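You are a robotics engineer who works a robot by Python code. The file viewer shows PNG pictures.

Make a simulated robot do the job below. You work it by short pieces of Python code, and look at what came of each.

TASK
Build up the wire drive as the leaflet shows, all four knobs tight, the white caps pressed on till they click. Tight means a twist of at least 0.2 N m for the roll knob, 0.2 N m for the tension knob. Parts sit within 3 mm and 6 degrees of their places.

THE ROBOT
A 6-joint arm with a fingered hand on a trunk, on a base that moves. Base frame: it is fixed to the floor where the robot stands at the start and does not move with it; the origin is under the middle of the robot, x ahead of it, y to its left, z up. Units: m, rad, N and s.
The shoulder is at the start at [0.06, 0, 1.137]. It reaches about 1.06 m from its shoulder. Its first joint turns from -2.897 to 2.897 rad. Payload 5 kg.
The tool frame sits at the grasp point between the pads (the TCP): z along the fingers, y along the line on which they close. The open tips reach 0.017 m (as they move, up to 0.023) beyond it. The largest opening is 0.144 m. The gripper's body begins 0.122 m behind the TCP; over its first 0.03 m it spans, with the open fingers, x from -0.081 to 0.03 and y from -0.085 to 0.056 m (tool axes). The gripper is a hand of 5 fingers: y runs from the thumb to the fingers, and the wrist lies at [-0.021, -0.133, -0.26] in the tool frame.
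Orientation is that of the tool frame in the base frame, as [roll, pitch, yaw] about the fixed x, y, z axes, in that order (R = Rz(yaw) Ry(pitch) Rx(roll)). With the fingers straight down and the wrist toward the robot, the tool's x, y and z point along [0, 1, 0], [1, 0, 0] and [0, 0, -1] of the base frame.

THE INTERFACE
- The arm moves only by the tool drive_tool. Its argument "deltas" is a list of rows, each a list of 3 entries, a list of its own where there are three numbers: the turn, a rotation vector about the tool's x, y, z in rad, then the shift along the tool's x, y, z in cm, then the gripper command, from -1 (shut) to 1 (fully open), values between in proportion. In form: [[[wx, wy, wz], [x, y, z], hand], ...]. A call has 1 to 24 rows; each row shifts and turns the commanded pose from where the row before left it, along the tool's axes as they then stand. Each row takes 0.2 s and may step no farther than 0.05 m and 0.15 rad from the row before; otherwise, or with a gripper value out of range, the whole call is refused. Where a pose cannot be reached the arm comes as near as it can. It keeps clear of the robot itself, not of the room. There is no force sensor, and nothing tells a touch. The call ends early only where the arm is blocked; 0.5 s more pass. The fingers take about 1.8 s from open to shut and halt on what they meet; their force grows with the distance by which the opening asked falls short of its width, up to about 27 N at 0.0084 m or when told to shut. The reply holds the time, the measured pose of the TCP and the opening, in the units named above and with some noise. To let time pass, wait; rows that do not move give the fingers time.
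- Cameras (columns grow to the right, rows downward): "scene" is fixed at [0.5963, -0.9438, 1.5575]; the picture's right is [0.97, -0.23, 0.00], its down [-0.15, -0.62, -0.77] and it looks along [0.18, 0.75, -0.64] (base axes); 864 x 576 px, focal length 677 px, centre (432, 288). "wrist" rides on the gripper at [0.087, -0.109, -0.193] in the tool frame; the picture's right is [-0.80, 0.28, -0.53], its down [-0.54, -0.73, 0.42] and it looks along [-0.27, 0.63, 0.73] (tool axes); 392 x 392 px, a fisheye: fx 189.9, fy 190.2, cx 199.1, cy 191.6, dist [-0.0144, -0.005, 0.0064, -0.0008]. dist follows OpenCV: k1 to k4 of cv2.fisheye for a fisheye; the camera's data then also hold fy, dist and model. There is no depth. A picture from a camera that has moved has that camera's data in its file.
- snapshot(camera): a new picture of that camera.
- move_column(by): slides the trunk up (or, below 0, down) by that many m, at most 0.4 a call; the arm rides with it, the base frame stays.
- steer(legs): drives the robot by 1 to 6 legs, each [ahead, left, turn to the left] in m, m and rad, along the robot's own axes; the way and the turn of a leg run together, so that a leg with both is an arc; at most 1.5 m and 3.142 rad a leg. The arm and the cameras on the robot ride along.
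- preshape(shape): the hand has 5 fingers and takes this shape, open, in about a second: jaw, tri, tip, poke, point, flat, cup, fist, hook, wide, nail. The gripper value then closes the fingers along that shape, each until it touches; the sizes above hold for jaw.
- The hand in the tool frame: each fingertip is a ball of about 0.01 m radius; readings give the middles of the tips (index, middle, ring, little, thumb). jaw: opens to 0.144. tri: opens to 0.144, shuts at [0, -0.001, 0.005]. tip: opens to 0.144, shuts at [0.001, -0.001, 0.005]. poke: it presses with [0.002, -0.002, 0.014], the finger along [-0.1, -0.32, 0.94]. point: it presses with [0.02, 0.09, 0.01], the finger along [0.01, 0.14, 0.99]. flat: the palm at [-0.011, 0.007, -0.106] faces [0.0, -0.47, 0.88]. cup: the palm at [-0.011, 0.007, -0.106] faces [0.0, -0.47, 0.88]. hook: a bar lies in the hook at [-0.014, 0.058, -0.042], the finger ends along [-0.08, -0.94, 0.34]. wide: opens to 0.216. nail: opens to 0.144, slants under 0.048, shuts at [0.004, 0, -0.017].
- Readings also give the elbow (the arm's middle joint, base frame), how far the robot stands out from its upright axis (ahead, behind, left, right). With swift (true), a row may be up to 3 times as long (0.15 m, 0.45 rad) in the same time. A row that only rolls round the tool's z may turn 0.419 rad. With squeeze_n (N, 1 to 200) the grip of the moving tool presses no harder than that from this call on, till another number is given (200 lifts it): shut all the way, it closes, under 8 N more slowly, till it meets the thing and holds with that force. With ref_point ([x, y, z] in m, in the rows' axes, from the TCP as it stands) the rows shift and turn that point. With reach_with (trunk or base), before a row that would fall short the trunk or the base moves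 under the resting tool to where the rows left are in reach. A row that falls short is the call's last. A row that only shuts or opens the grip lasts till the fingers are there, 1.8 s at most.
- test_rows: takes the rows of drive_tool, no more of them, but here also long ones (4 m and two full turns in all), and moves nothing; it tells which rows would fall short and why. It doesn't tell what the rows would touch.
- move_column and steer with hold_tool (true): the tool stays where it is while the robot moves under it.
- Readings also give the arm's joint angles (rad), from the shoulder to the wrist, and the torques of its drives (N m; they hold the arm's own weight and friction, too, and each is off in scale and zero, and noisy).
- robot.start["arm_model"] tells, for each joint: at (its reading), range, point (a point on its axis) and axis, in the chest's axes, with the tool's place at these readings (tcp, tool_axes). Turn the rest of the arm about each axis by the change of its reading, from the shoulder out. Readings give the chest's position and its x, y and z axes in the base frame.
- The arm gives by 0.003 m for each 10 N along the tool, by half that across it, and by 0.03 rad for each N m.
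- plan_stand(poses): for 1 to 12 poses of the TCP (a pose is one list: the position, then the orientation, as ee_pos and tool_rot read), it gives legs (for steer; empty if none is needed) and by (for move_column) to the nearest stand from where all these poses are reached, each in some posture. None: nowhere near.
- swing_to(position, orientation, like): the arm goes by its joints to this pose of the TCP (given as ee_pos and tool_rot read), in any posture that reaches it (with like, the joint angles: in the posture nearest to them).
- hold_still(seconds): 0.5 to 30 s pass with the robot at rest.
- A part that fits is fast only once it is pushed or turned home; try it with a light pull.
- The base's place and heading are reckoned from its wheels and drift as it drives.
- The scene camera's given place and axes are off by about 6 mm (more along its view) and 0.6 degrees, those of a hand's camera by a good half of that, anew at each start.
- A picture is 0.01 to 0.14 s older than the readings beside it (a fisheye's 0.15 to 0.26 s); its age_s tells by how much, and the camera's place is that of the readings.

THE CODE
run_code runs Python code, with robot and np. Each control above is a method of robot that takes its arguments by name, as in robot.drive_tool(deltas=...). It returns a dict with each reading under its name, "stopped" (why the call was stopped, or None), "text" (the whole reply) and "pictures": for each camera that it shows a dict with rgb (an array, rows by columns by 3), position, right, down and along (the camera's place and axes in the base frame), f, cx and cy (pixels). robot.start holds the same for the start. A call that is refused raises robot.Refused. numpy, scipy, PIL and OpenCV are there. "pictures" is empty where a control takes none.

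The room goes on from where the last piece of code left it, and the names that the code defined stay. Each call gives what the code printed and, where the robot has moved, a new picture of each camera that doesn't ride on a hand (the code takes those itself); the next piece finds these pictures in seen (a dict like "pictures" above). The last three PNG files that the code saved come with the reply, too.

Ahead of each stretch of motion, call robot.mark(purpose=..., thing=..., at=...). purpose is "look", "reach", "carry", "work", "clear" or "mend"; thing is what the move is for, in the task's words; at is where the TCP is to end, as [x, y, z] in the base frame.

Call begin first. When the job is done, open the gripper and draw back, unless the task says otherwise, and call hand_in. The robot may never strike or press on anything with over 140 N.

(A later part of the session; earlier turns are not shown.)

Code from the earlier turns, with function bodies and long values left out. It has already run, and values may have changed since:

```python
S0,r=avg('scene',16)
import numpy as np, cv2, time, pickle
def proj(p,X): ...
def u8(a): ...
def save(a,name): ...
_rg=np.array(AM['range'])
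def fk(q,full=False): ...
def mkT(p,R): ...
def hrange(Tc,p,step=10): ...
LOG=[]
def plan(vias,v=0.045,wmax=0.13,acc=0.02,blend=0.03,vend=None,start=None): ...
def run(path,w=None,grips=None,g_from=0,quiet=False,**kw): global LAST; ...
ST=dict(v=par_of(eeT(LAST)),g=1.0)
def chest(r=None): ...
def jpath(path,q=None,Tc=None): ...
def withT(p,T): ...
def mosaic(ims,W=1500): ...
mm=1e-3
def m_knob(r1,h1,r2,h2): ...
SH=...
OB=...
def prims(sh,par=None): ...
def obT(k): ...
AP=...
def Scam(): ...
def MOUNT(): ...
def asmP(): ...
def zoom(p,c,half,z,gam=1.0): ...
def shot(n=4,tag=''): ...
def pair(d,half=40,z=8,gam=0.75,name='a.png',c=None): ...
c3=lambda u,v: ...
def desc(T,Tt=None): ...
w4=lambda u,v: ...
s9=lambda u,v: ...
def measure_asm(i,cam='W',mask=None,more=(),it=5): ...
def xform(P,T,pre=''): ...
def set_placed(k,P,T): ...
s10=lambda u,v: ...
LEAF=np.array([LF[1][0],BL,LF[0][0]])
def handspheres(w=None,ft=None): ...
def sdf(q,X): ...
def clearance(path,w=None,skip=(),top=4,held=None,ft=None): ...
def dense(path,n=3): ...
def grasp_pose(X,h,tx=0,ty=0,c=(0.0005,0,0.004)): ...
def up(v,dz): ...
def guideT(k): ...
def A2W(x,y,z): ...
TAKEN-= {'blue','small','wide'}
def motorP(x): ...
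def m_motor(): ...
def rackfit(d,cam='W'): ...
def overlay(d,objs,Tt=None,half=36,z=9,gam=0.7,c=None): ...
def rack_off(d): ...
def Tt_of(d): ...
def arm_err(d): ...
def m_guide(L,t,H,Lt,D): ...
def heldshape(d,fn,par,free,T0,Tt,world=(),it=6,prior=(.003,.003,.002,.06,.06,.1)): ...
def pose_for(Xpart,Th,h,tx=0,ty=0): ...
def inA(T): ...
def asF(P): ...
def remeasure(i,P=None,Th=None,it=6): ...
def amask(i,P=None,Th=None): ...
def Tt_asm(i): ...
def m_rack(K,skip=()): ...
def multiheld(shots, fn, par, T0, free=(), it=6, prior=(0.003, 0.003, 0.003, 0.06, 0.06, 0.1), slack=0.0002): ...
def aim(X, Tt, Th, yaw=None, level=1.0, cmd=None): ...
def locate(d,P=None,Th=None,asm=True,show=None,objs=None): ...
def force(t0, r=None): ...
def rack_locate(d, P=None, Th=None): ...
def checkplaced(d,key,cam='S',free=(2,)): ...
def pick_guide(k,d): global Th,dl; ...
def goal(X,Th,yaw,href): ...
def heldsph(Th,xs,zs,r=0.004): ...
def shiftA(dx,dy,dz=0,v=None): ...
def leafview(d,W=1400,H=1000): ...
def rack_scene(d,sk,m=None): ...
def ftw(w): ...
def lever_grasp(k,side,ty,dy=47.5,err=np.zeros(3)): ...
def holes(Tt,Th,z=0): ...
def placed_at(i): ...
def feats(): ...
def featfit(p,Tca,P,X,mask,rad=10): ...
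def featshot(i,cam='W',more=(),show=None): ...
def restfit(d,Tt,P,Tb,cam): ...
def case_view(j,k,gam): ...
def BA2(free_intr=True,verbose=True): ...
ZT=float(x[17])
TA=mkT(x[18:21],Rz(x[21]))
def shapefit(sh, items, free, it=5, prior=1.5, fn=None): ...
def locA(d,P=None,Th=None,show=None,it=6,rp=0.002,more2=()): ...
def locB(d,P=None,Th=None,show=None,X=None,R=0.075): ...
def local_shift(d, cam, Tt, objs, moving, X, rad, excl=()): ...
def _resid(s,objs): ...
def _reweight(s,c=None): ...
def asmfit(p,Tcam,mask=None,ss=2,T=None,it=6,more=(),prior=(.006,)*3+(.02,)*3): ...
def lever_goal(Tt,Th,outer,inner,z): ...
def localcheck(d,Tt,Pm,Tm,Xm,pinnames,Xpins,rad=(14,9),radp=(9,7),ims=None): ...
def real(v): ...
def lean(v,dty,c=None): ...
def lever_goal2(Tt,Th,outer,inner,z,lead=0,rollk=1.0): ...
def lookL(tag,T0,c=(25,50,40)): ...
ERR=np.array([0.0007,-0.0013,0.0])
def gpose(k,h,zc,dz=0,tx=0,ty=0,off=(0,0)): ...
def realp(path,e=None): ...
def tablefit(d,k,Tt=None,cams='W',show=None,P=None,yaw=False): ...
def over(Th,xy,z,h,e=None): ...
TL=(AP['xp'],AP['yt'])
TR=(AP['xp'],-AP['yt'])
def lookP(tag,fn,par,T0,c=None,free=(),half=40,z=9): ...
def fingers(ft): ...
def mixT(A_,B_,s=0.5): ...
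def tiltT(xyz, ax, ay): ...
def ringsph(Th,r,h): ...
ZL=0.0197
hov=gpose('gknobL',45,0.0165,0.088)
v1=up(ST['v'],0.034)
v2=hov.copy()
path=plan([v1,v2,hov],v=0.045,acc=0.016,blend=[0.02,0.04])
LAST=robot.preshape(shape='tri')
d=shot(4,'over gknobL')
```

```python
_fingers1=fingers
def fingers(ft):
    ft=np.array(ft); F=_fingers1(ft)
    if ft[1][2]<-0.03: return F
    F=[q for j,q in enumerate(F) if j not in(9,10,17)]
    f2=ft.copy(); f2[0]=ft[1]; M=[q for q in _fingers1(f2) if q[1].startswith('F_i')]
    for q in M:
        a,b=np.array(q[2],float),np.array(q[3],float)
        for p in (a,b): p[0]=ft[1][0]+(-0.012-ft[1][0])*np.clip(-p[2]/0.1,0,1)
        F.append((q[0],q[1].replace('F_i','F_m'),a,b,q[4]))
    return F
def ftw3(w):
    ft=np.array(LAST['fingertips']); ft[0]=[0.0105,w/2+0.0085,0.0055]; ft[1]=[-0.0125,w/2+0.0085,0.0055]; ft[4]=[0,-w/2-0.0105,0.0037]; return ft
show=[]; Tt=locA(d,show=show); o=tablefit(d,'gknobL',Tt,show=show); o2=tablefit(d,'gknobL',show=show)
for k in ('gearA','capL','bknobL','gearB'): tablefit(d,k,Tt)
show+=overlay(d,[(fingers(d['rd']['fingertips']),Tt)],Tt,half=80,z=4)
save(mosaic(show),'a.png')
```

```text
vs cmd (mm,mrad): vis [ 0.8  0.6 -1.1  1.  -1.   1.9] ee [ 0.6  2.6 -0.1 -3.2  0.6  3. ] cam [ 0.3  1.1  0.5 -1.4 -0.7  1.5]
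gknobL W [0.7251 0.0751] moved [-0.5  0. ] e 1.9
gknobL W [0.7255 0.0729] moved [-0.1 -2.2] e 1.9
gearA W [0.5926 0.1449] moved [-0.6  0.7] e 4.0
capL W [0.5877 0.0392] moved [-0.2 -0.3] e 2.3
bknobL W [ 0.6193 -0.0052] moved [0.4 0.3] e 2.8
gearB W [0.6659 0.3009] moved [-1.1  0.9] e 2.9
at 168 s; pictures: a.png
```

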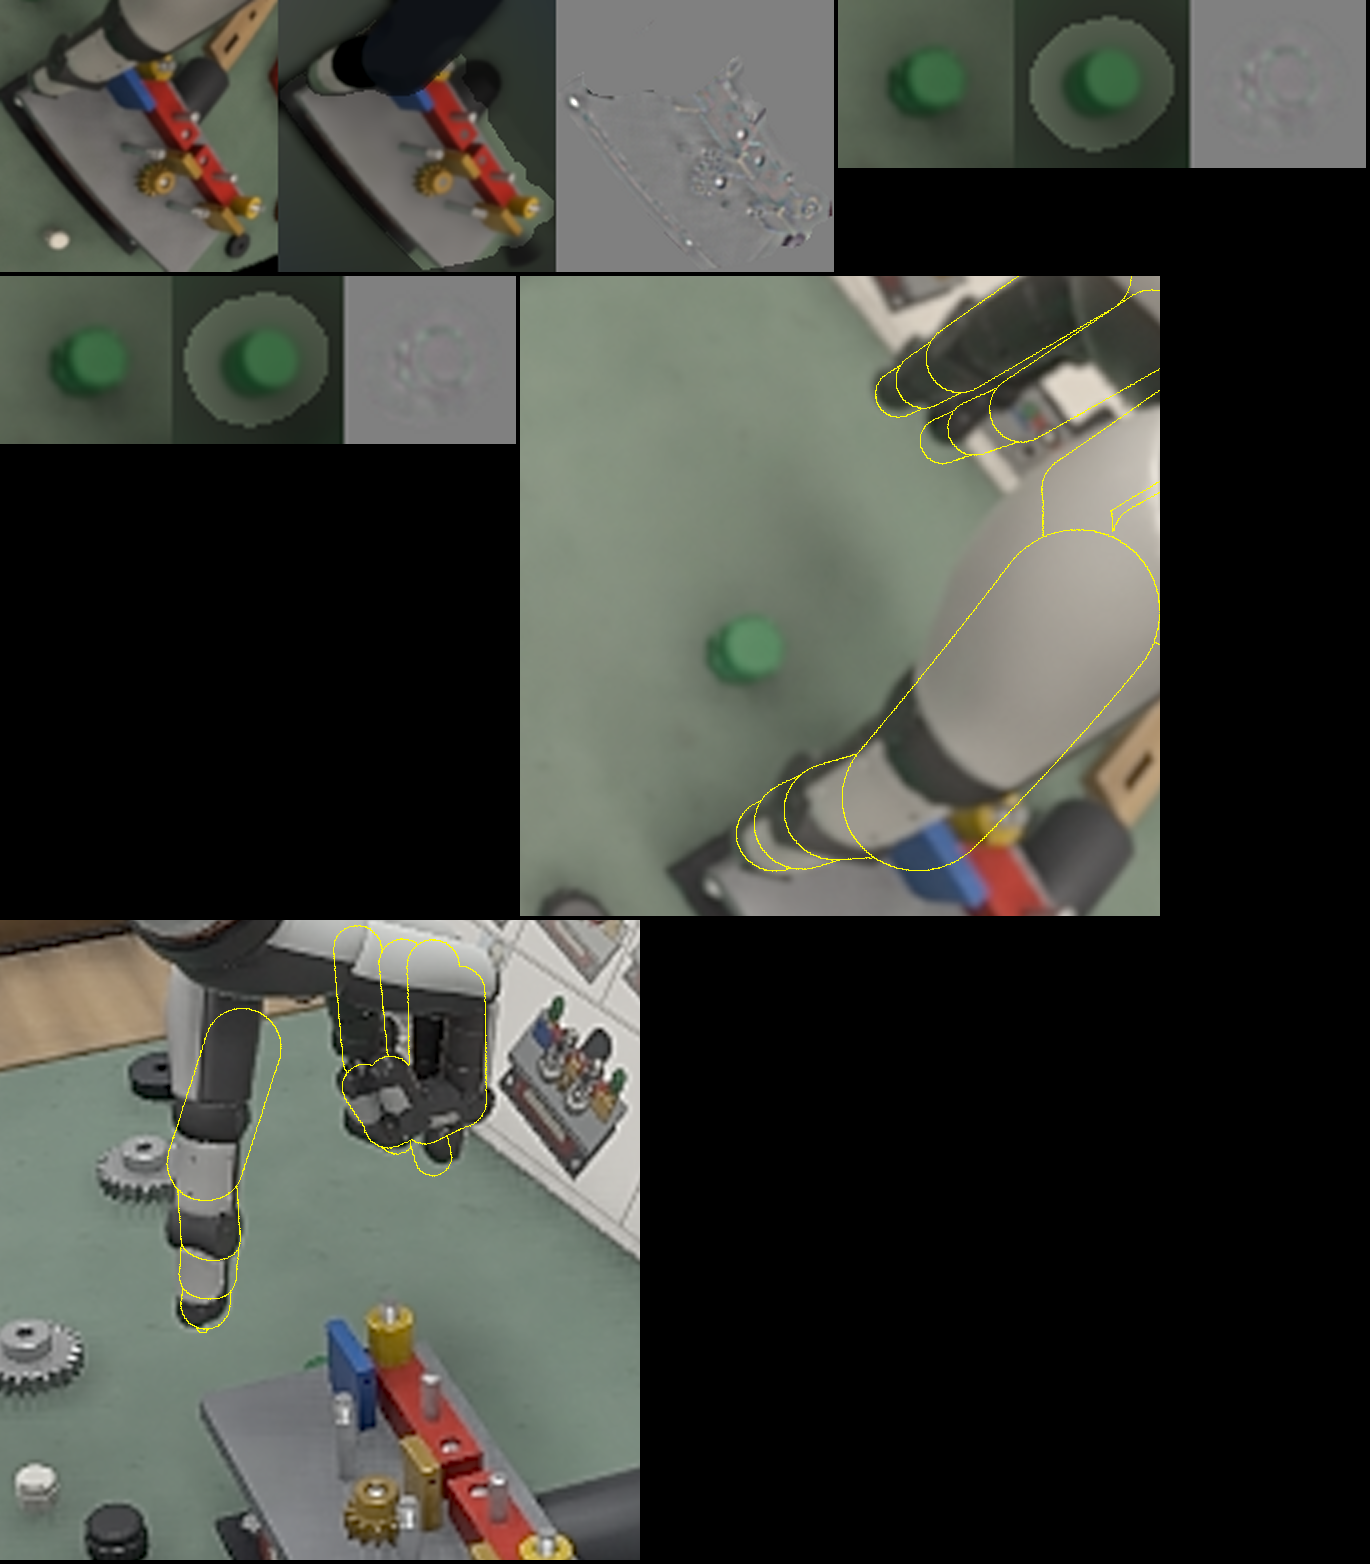

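```python
OB['gknobL'][1:3]=o['W'][:2,3].tolist()
c3_=np.array([-0.0007,0.0008,0.0045])
def gpose3(k,h,zc,dz=0,err=None,tx=0,ty=0):
    o=OB[k]; return grasp_pose(np.array([o[1],o[2],ZT+zc+dz])-(ERR if err is None else np.array(err)),h,tx,ty,c3_)
e_=np.array([0.0008,0.0004,-0.001]); g=gpose3('gknobL',45,0.0175,err=e_); s0=ST['v'].copy()
fr=[0.02,0.06,0.11,0.17,0.25,0.36,0.52,0.70,0.86,0.96,1.0]; path=[s0+(g-s0)*f for f in fr]
for j,x in enumerate(path):
    w=max(0.04,0.144-0.075*0.2*j); print(j,round(w,3),clearance(realp([x],e_),ft=ftw3(w),top=2))
```

```text
0 0.144 [('plate', 24.6, 'F_tn', 0), ('blueg', 40.7, 'F_t1', 0)]
1 0.129 [('plate', 23.3, 'F_tn', 0), ('blueg', 37.9, 'F_t1', 0)]
2 0.114 [('plate', 22.6, 'F_tn', 0), ('blueg', 35.7, 'F_t1', 0)]
3 0.099 [('plate', 22.3, 'F_t0', 0), ('blueg', 34.4, 'F_t1', 0)]
4 0.084 [('plate', 21.7, 'F_t0', 0), ('blueg', 34.3, 'F_t1', 0)]
5 0.069 [('plate', 22.5, 'F_t0', 0), ('blueg', 34.0, 'F_t2', 0)]
6 0.054 [('plate', 20.4, 'F_t1', 0), ('gknobL', 34.2, 'F_t0', 0)]
7 0.04 [('gknobL', 17.8, 'F_t0', 0), ('plate', 18.8, 'F_t2', 0)]
8 0.04 [('gknobL', 9.6, 'F_t0', 0), ('plate', 17.6, 'F_t2', 0)]
9 0.04 [('gknobL', 8.2, 'F_t0', 0), ('table', 10.7, 'F_tn', 0)]
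10 0.04 [('table', 7.3, 'F_tn', 0), ('gknobL', 8.1, 'F_t0', 0)]
at 168 s; pictures: none, as the robot has not moved
```

```python
robot.mark(purpose='reach',thing='left green tension knob',at=g[:3].tolist())
run(path,w=0.034); print(LAST['fingertips'])
d=shot(4,'around gknobL'); show=[]; Tt=locA(d); o=tablefit(d,'gknobL',Tt,show=show); print(desc(np.linalg.inv(Tt)@o['W']))
show+=overlay(d,[(fingers(d['rd']['fingertips']),Tt),(prims('gknob'),o['W'])],Tt,half=40,z=8); save(mosaic(show),'a.png')
```

```text
t=171.5 pos=[0.725  0.0761 0.8274] h=44.8 tilt=(0.03,0.17) err_mm=[ 1.8  1.4 -0.1] err_h=-0.18 w=0.0344 idx=[0.0125 0.0251 0.0049] th=[-0.0009 -0.0261  0.0033] stop=None
[[0.0125, 0.0251, 0.0049], [-0.012, 0.0258, 0.0053], [-0.0346, -0.0096, -0.0802], [-0.0522, -0.0115, -0.0878], [-0.0009, -0.0261, 0.0033]]
vs cmd (mm,mrad): vis [ 0.6  0.9 -2.1  0.1  5.8  6.7] ee [ 1.8  1.4 -0.1 -3.2  0.6  3. ] cam [ 1.   1.6 -0.1 -1.4 -2.2 -0.7]
gknobL W [0.7244 0.0752] moved [-0.7  0. ] e 2.6
tool xyz [-0.82  0.22 20.92] tilt(axis in tool x,y) [ 0.4 -0.3] yaw -45.0
at 171 s; pictures: scene, a.png
```

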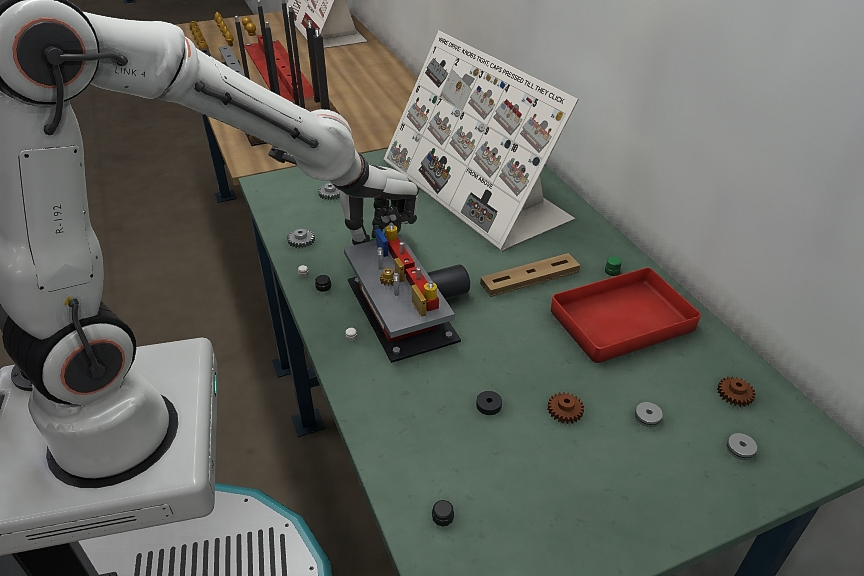

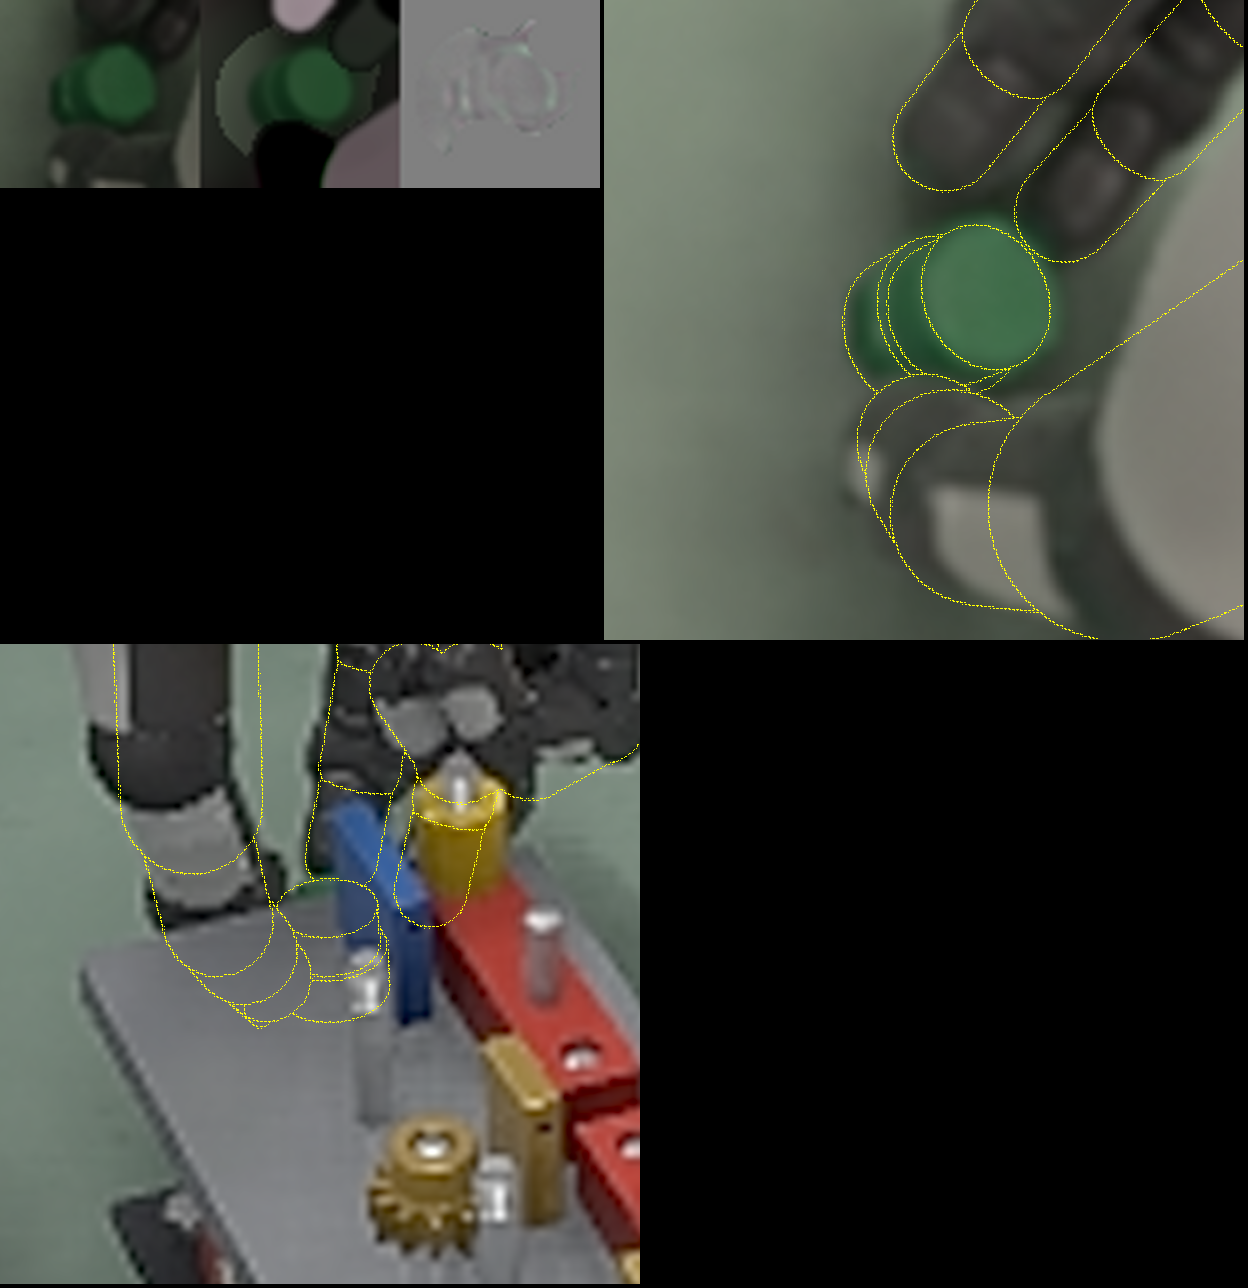

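```python
run([ST['v'].copy()],w=0,squeeze_n=16); print(LAST['fingertips'])
d=shot(4,'gknobL gripped'); show=[]; d['Tw']=Tt@MOUNT(); o=tablefit(d,'gknobL',Tt,show=show); Thk=np.linalg.inv(Tt)@o['W']; print(desc(Thk))
show+=overlay(d,[(fingers(d['rd']['fingertips']),Tt),(prims('gknob'),o['W'])],Tt,half=36,z=9)[:1]; show.append(pair(d,half=36,z=9,name=None)[0]); save(mosaic(show),'a.png')
```

```text
t=172.6 pos=[0.7249 0.0761 0.8276] h=44.8 tilt=(0.03,0.17) err_mm=[1.7 1.4 0.1] err_h=-0.18 w=0.0181 idx=[0.0115 0.0157 0.0062] th=[ 0.0004 -0.0234  0.004 ] stop=None
[[0.0115, 0.0157, 0.0062], [-0.0121, 0.0194, 0.005], [-0.0352, -0.0099, -0.0784], [-0.0526, -0.0117, -0.0887], [0.0004, -0.0234, 0.004]]
gknobL W [0.7222 0.0742] moved [-2.8 -0.9] e 2.5
tool xyz [ 0.03 -2.   20.94] tilt(axis in tool x,y) [ 0.4 -0.3] yaw -45.0
at 173 s; pictures: scene, a.png
```

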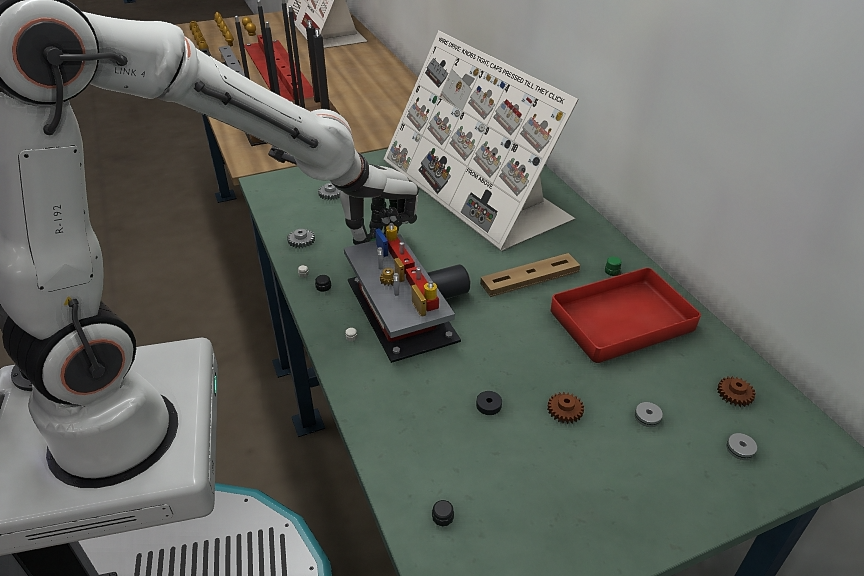

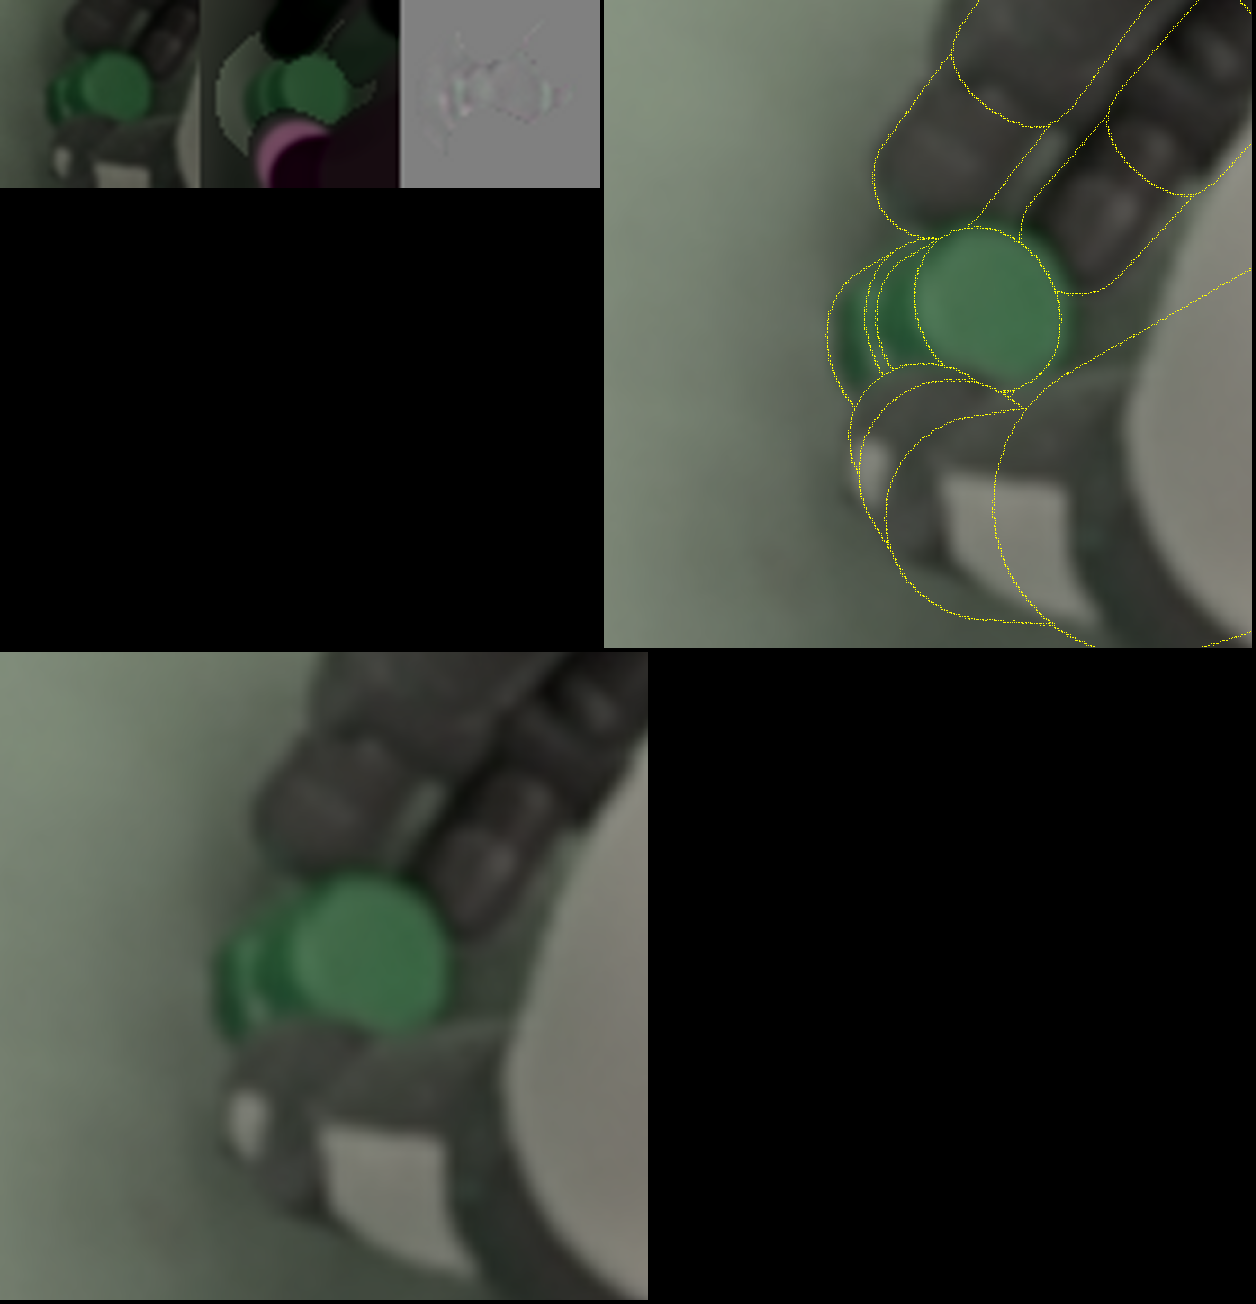

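```python
TAKEN.add('gknobL')
Th0=tiltT((0,-1.8,21.2),0,1.0)
ft=np.array(LAST['fingertips'])
for nm,xy in (('L',TL),('R',TR),('sL',(AP['xs'],AP['ys'])),('sR',(AP['xs'],-AP['ys']))):
    print(nm)
    for sg in (-1,1):
        hs=np.arange(30,sg*181,sg*10); pp=[over(Th0,xy,39,h) for h in hs]; J=jpath(pp); ok=J[:,7]>0; n=len(ok) if ok.all() else ok.argmin()
        print('  to',hs[n-1],np.round(J[n-1,[0,1,3,4,5,6]],2),'max step',np.abs(np.diff(J[:n,:7],axis=0)).max(0).round(2),clearance(realp(pp[:n]),ft=ft,top=2))
print(_rg)
```

```text
L
  to -180 [-0.45  0.6   1.2  -0.71  2.52  2.61] max step [0.06 0.06 0.   0.08 0.33 0.16 0.47] [('_ttL', 8.8, 'F_t0', 0), ('yelLring', 11.0, 'F_t0', 0)]
  to 140 [-0.32  0.44  1.45 -0.11  2.   -2.86] max step [0.06 0.06 0.   0.08 0.28 0.15 0.46] [('_ttL', 8.8, 'F_t0', 0), ('yelLring', 11.0, 'F_t0', 0)]
R
  to -180 [-0.19  0.53  1.32 -0.9   2.54  2.31] max step [0.07 0.06 0.   0.08 0.33 0.16 0.47] [('_ttR', 8.8, 'F_t0', 3), ('yelRring', 11.0, 'F_t0', 7)]
  to 120 [ 0.02  0.35  1.57 -0.08  1.95 -2.86] max step [0.05 0.06 0.   0.08 0.12 0.15 0.3 ] [('_ttR', 8.8, 'F_t0', 1), ('yelRring', 11.0, 'F_t0', 1)]
sL
  to -180 [-0.39  0.45  1.43 -0.66  2.4   2.62] max step [0.07 0.07 0.   0.08 0.33 0.16 0.49] [('_levLlpin', 11.3, 'F_mn', 0), ('_tsL', 13.7, 'F_t0', 4)]
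  to 140 [-0.25  0.32  1.62 -0.14  1.99 -2.95] max step [0.07 0.07 0.   0.08 0.24 0.15 0.44] [('_levLlpin', 11.1, 'F_mn', 1), ('_tsL', 13.7, 'F_t0', 3)]
sR
  to -180 [-0.27  0.42  1.48 -0.75  2.42  2.48] max step [0.08 0.07 0.   0.07 0.33 0.16 0.49] [('_levRlpin', 11.4, 'F_mn', 0), ('_tsR', 13.7, 'F_t0', 0)]
  to 130 [-0.08  0.28  1.67 -0.12  1.97 -2.93] max step [0.06 0.07 0.   0.07 0.13 0.14 0.36] [('_levRlpin', 11.1, 'F_mn', 1), ('_tsR', 13.7, 'F_t0', 0)]
[[-2.8623  2.8623]
 [-1.4661  2.0595]
 [ 0.      0.    ]
 [ 0.0349  2.5656]
 [-2.8623  2.8623]
 [-2.8623  2.8623]
 [-3.002   3.002 ]]
at 173 s; pictures: none, as the robot has not moved
```

```python
print(np.round(LEAF,3))
def armdist(q):
    T,pts,axs=fk(q,True); Tc=chest(); P=(Tc[:3,:3]@pts.T).T+Tc[:3,3]; Tt_=Tc@T; W_=(Tt_@np.array([-0.021,-0.133,-0.26,1]))[:3]
    chain=np.vstack([P[2:],W_]); S=np.concatenate([np.linspace(chain[i],chain[i+1],12) for i in range(len(chain)-1)])
    e1=LEAF[1]-LEAF[0]; e2=LEAF[2]-LEAF[0]; L1=np.linalg.norm(e1); e1=e1/L1; L2=np.linalg.norm(e2); e2=e2-e1*(e1@e2); e2/=np.linalg.norm(e2)
    Tl=mkT(LEAF[0],np.stack([e1,e2,np.cross(e1,e2)],1)); X=(np.linalg.inv(Tl)@np.c_[S,np.ones(len(S))].T).T[:,:3]
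    return round(float(sdf(('b','l',L1/2,L2/2,-0.003,0.003,L1,L2,0),X).min()),3),np.round(P[4],2)
hs=np.arange(30,-221,-10); pp=[over(Th0,TL,39,h) for h in hs]; J=jpath(pp)
for h,x,q in list(zip(hs,pp,J))[::2]: print(h,q[7],np.round(q[[0,1,3,4,5,6]],2),armdist(q[:7]),[c for c in clearance(realp([x]),ft=ft,top=60) if c[0]=='leaflet'])
```

```text
[[0.956 0.017 0.812]
 [0.806 0.423 0.804]
 [1.096 0.078 1.067]]
30 1.0 [-0.47 -0.15  2.17 -0.05  0.53 -0.25] (0.419, array([ 0.63, -0.1 ,  1.19])) [('leaflet', 208.9, 'F_m2', 0)]
10 1.0 [-0.6  -0.14  2.16 -0.66  0.64  0.6 ] (0.425, array([ 0.61, -0.05,  1.19])) [('leaflet', 209.3, 'F_i2', 0)]
-10 1.0 [-0.71 -0.08  2.1  -0.97  0.93  1.06] (0.422, array([ 0.6 , -0.01,  1.19])) [('leaflet', 209.5, 'F_i2', 0)]
-30 1.0 [-0.78  0.03  1.99 -1.09  1.25  1.31] (0.409, array([0.61, 0.04, 1.19])) [('leaflet', 211.5, 'F_i0', 0)]
-50 1.0 [-0.81  0.15  1.84 -1.14  1.55  1.46] (0.388, array([0.64, 0.08, 1.19])) [('leaflet', 214.0, 'F_i0', 0)]
-70 1.0 [-0.79  0.28  1.67 -1.17  1.84  1.56] (0.362, array([0.68, 0.11, 1.19])) [('leaflet', 218.3, 'F_i0', 0)]
-90 1.0 [-0.76  0.4   1.51 -1.2   2.11  1.65] (0.334, array([0.72, 0.13, 1.19])) [('leaflet', 203.5, 'cam', 0)]
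-110 1.0 [-0.7   0.5   1.35 -1.22  2.37  1.73] (0.306, array([0.77, 0.13, 1.19])) [('leaflet', 187.9, 'cam', 0)]
-130 1.0 [-0.64  0.58  1.24 -1.21  2.59  1.83] (0.28, array([0.81, 0.11, 1.19])) [('leaflet', 186.4, 'cam', 0)]
-150 1.0 [-0.56  0.62  1.17 -1.12  2.69  2.03] (0.259, array([0.85, 0.08, 1.19])) [('leaflet', 198.2, 'cam', 0)]
-170 1.0 [-0.49  0.62  1.18 -0.87  2.61  2.39] (0.253, array([0.87, 0.04, 1.19])) [('leaflet', 198.9, 'wrist', 0)]
-190 1.0 [-0.42  0.57  1.25 -0.54  2.4   2.83] (0.261, array([ 0.88, -0.01,  1.19])) [('leaflet', 208.7, 'wrist', 0)]
-210 0.0 [-0.35  0.49  1.37 -0.24  2.14  3.  ] (0.279, array([ 0.87, -0.06,  1.19])) [('leaflet', 216.5, 'F_t1', 0)]
at 173 s; pictures: none, as the robot has not moved
```

```python
g=over(Th0,TL,53,35,e=np.array([0.0006,0.0,-0.0005])); print(g[:3],np.degrees(g[3:]))
v1=up(ST['v'],0.125); v1[1]+=0.002; v2=up(g,0.022); v2[1]+=0.006
path=plan([v1,v2,g],v=0.04,acc=0.016,blend=[0.035,0.018],vend=0.005); print(len(path))
print(clearance(realp(dense(path))[2:],ft=ft,held=ringsph(Th0,13.4,23),top=6))
robot.mark(purpose='carry',thing='left green tension knob',at=g[:3].tolist())
run(path,squeeze_n=16); t0=np.array(LAST['joint torques']); print(LAST['fingertips'])
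d,Tt,Th=lookP('gknobL over stud',*SH['gknob'],Th0)
```

```text
[ 0.7431 -0.0096  0.9474] [35. -1.  0.]
8
[('_ttL', 9.2, 'held', 22), ('table', 9.3, 'held', 0), ('yelLring', 15.1, 'held', 22), ('_tL', 16.2, 'held', 22), ('plate', 17.8, 'F_c', 0), ('blueg', 21.8, 'held', 22)]
t=174.7 pos=[ 0.7436 -0.0096  0.9479] h=34.8 tilt=(-1.18,-0.11) err_mm=[0.5 0.  0.5] err_h=-0.21 w=0.0155 idx=[0.0121 0.0151 0.0052] th=[ 0.0005 -0.0196  0.0034] stop=None
[[0.0121, 0.0151, 0.0052], [-0.0126, 0.0181, 0.0063], [-0.0362, -0.0069, -0.0929], [-0.0522, -0.008, -0.0997], [0.0005, -0.0196, 0.0034]]
vs cmd (mm,mrad): vis [ 0.4  0.6 -0.9 -0.1  0.3  1.8] ee [ 0.5  0.   0.5 -3.7 -3.1 -2. ] cam [-0.   1.1 -0.3 -2.6 -2.8 -1.2]
inner shift [-0.09 -0.24] tool moves by [-0.04 -0.25 -0.02] n 1691
tool xyz [-0.83  1.35 22.8 ] tilt(axis in tool x,y) [-1.3 -1.1] yaw -0.0 e 3.65
asm xyz [28.26 84.49 51.05] tilt [-1.27 -2.13] yaw 24.91
at 175 s; pictures: scene, b.png, c.png, a.png
```

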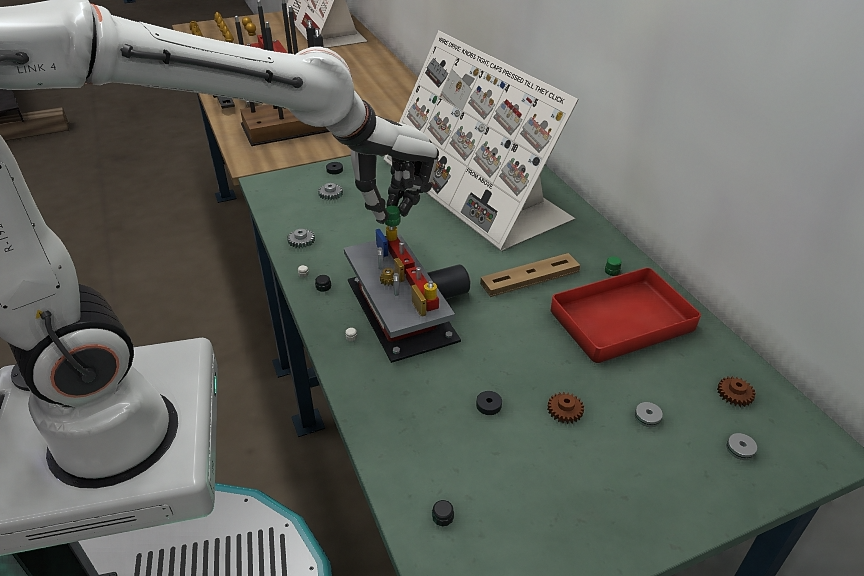

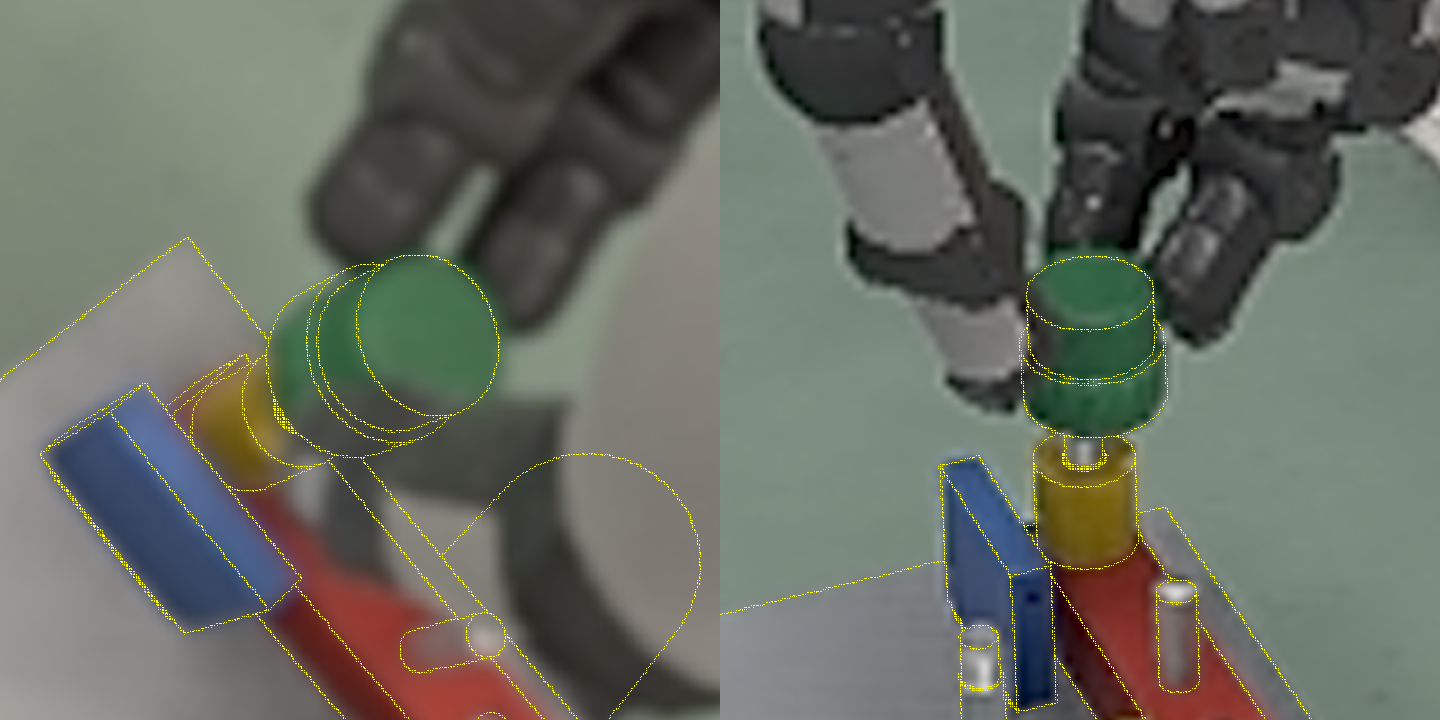

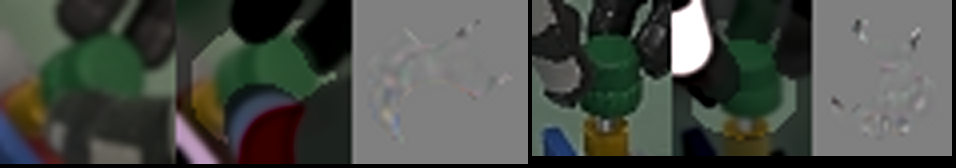

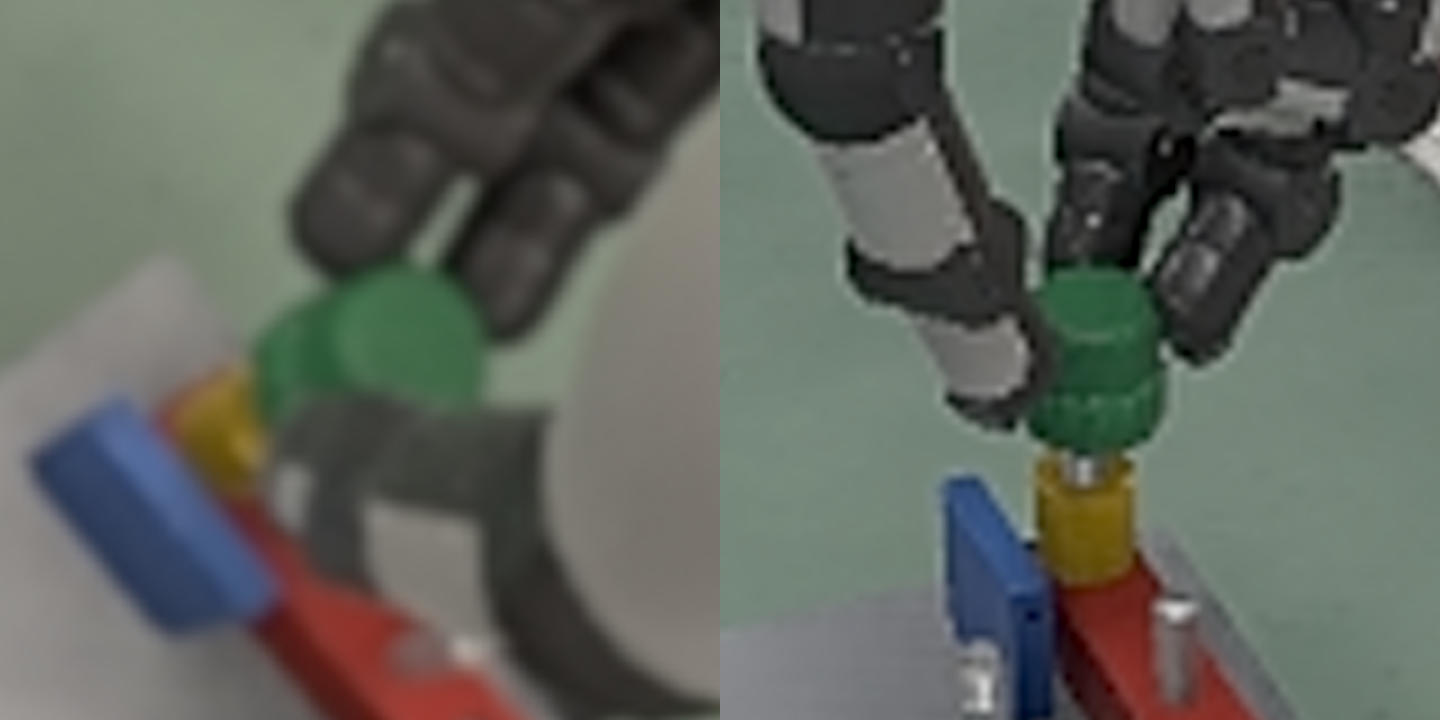

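```python
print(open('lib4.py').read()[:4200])
i_ar=[i for i,x in enumerate(LOG) if x['tag']=='around gknobL'][0]; x=LOG[i_ar]
X=obT('gknobL')[:3,3]+[0,0,0.011]
a,_=zoom(x['W'],proj(withT(x['W'],x['Tw']),X),22,16,0.55); b,_=zoom(d['S'],proj(withT(S0,Scam()),(Tt@Th@np.array([0,0,0.011,1]))[:3]),16,22,0.55)
save(np.hstack([a,b]),'a.png')
```

```text
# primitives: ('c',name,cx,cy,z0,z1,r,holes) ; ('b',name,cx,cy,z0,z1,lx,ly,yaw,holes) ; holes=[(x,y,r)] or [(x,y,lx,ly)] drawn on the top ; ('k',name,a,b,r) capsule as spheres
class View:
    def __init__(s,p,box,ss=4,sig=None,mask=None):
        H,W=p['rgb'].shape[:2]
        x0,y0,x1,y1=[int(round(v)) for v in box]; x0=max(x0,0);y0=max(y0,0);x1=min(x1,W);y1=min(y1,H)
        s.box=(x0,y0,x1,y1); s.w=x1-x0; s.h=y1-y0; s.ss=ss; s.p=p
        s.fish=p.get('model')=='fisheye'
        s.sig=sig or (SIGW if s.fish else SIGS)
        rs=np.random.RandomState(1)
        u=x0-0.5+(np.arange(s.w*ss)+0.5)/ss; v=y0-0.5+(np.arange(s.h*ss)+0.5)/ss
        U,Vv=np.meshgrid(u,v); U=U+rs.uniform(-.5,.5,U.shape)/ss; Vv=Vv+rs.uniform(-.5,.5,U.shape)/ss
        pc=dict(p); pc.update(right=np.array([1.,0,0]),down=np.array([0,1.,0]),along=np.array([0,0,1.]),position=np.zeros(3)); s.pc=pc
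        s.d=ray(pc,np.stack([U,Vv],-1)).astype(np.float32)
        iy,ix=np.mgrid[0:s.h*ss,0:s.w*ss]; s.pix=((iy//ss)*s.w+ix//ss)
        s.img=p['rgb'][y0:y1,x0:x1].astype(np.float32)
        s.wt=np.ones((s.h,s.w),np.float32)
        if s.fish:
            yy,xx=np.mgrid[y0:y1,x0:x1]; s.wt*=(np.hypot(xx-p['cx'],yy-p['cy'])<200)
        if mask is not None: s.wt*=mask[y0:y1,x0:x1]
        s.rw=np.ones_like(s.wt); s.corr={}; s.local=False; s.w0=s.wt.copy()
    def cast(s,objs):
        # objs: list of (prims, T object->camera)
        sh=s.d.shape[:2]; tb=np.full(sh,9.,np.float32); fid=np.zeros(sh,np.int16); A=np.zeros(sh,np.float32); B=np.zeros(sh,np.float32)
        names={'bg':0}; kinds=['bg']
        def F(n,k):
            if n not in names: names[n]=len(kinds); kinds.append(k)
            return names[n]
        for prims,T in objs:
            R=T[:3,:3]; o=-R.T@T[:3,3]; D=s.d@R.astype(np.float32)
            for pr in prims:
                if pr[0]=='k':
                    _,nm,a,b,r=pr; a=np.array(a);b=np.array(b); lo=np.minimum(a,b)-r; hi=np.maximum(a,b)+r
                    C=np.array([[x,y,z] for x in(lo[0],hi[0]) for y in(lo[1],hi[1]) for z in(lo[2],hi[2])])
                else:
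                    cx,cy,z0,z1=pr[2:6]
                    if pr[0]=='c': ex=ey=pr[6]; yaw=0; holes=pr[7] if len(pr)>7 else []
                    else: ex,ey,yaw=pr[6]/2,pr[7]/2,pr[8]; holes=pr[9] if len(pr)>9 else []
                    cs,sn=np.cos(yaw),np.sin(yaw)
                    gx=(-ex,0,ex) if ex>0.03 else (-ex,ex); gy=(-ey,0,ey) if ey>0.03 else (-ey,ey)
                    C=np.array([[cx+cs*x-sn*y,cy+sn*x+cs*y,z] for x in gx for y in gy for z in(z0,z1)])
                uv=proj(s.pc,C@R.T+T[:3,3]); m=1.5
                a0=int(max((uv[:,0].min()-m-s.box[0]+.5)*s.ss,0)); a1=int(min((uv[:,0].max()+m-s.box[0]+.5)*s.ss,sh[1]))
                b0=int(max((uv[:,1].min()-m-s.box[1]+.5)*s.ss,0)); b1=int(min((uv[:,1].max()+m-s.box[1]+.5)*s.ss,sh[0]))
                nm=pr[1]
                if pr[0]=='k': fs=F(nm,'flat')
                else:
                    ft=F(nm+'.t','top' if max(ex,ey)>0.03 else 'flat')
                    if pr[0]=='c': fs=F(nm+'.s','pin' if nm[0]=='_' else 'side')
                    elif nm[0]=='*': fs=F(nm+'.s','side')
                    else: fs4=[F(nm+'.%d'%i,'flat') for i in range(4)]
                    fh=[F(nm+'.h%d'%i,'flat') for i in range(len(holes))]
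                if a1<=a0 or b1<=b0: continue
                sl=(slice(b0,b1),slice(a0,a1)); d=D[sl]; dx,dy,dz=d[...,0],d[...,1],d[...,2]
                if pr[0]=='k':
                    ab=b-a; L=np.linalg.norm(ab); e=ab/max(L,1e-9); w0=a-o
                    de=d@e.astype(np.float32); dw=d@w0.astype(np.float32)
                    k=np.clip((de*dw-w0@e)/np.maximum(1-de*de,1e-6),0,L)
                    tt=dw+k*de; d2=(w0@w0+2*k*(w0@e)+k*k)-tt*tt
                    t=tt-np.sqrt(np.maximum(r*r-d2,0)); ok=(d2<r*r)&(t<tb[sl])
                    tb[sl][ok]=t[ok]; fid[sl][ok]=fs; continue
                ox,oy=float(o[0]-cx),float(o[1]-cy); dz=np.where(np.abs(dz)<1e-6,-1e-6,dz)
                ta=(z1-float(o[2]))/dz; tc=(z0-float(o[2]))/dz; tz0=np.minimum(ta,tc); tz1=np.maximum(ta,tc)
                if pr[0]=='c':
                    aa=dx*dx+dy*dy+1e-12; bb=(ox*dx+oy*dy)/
at 175 s; pictures: a.png
```

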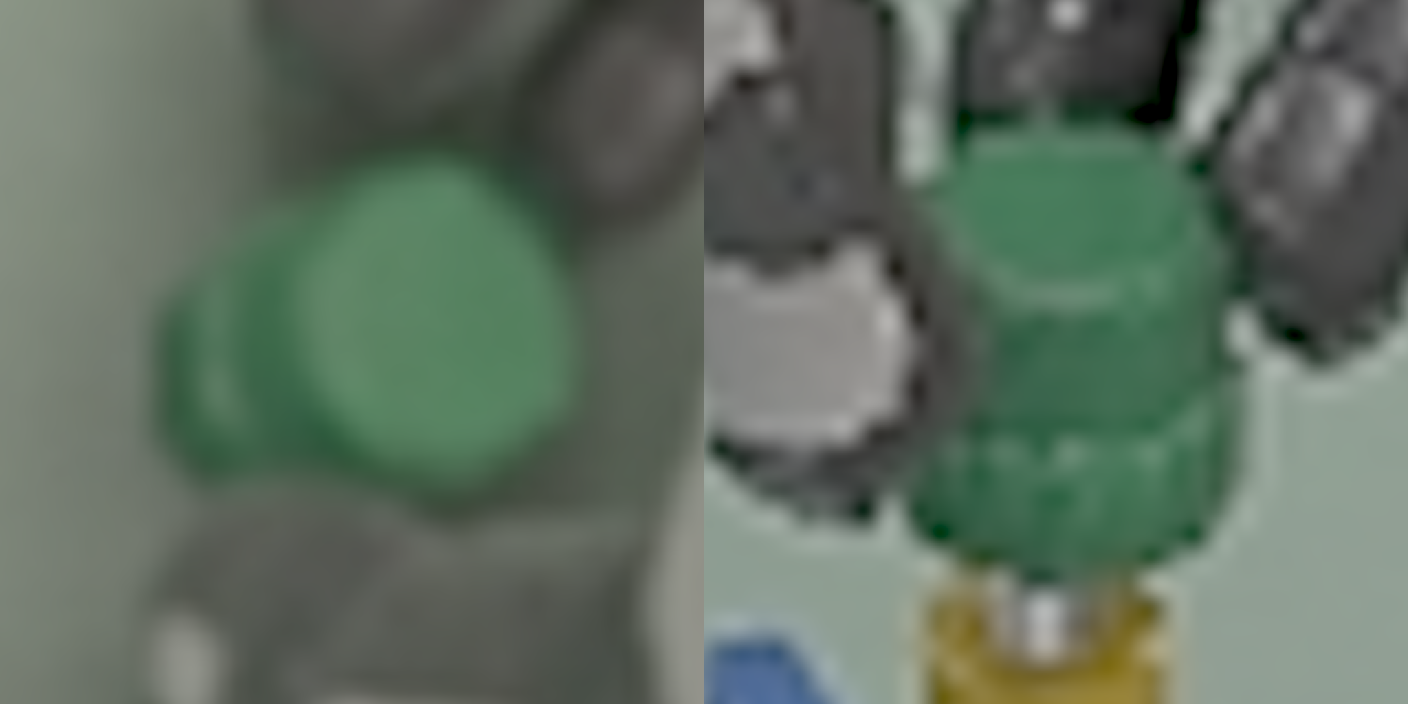

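```python
def m_knob2(r1,h1,r2,h2,b=1.0):
    return [('c','k1',0,0,0,b*mm,(r1-0.6*b)*mm),('c','k1',0,0,b*mm,(h1-b)*mm,r1*mm),('c','k1',0,0,(h1-b)*mm,h1*mm,(r1-0.6*b)*mm),('c','k2',0,0,h1*mm,(h2-b)*mm,r2*mm),('c','k3',0,0,(h2-b)*mm,h2*mm,(r2-0.7*b)*mm)]
SH['gknob']=(m_knob2,[13.4,8.5,12.2,23.0,1.0])
i_ov=[i for i,x in enumerate(LOG) if x['tag']=='over gknobL'][0]
OB['gknobL'][1:3]=[0.7250,0.0751]
ims=shapefit('gknob',[('gknobL',i_ar,'W'),('gknobL',i_ov,'W'),('gknobL',60,'W'),('gknobR',65,'S'),('gknobR',i_ov,'S')],(0,1,2,3),prior=1.0)
for fr_ in ((),(0,1,2,3)):
    Th2,pp,e,vs=multiheld([(d,Tt,[(asmP(),TA)],'WS')],*SH['gknob'],Th,fr_,prior=(.003,.003,.003,.04,.04,.001)); print(desc(Th2),round(e,2),inA(Tt@Th2),np.round(pp,2))
    if not fr_: ThK=Th2
ims+=[v.show(4) for v in vs]; save(mosaic(ims),'a.png')
save(np.hstack(overlay(d,[(prims('gknob'),Tt@ThK),(asmP(),TA)],Tt,half=26,z=14)),'b.png')
```

```text
gknob [13.81  8.88 12.33 23.27  1.  ] was [13.4  8.5 12.2 23.   1. ] e 3.37 {'gknobL': [1.0, -0.0], 'gknobR': [0.4, 0.3]}
tool xyz [-0.91  0.14 22.27] tilt(axis in tool x,y) [-3.5  1.5] yaw 0.1 3.43 asm xyz [27.18 83.9  51.56] tilt [ 2.   -3.07] yaw 25.03 [13.81  8.88 12.33 23.27  1.  ]
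tool xyz [-1.17  0.29 22.41] tilt(axis in tool x,y) [-2.4 -0.3] yaw 0.0 3.33 asm xyz [27.44 83.73 51.43] tilt [-0.11 -2.8 ] yaw 24.94 [13.55  9.32 13.23 23.81  1.  ]
at 175 s; pictures: a.png, b.png
```

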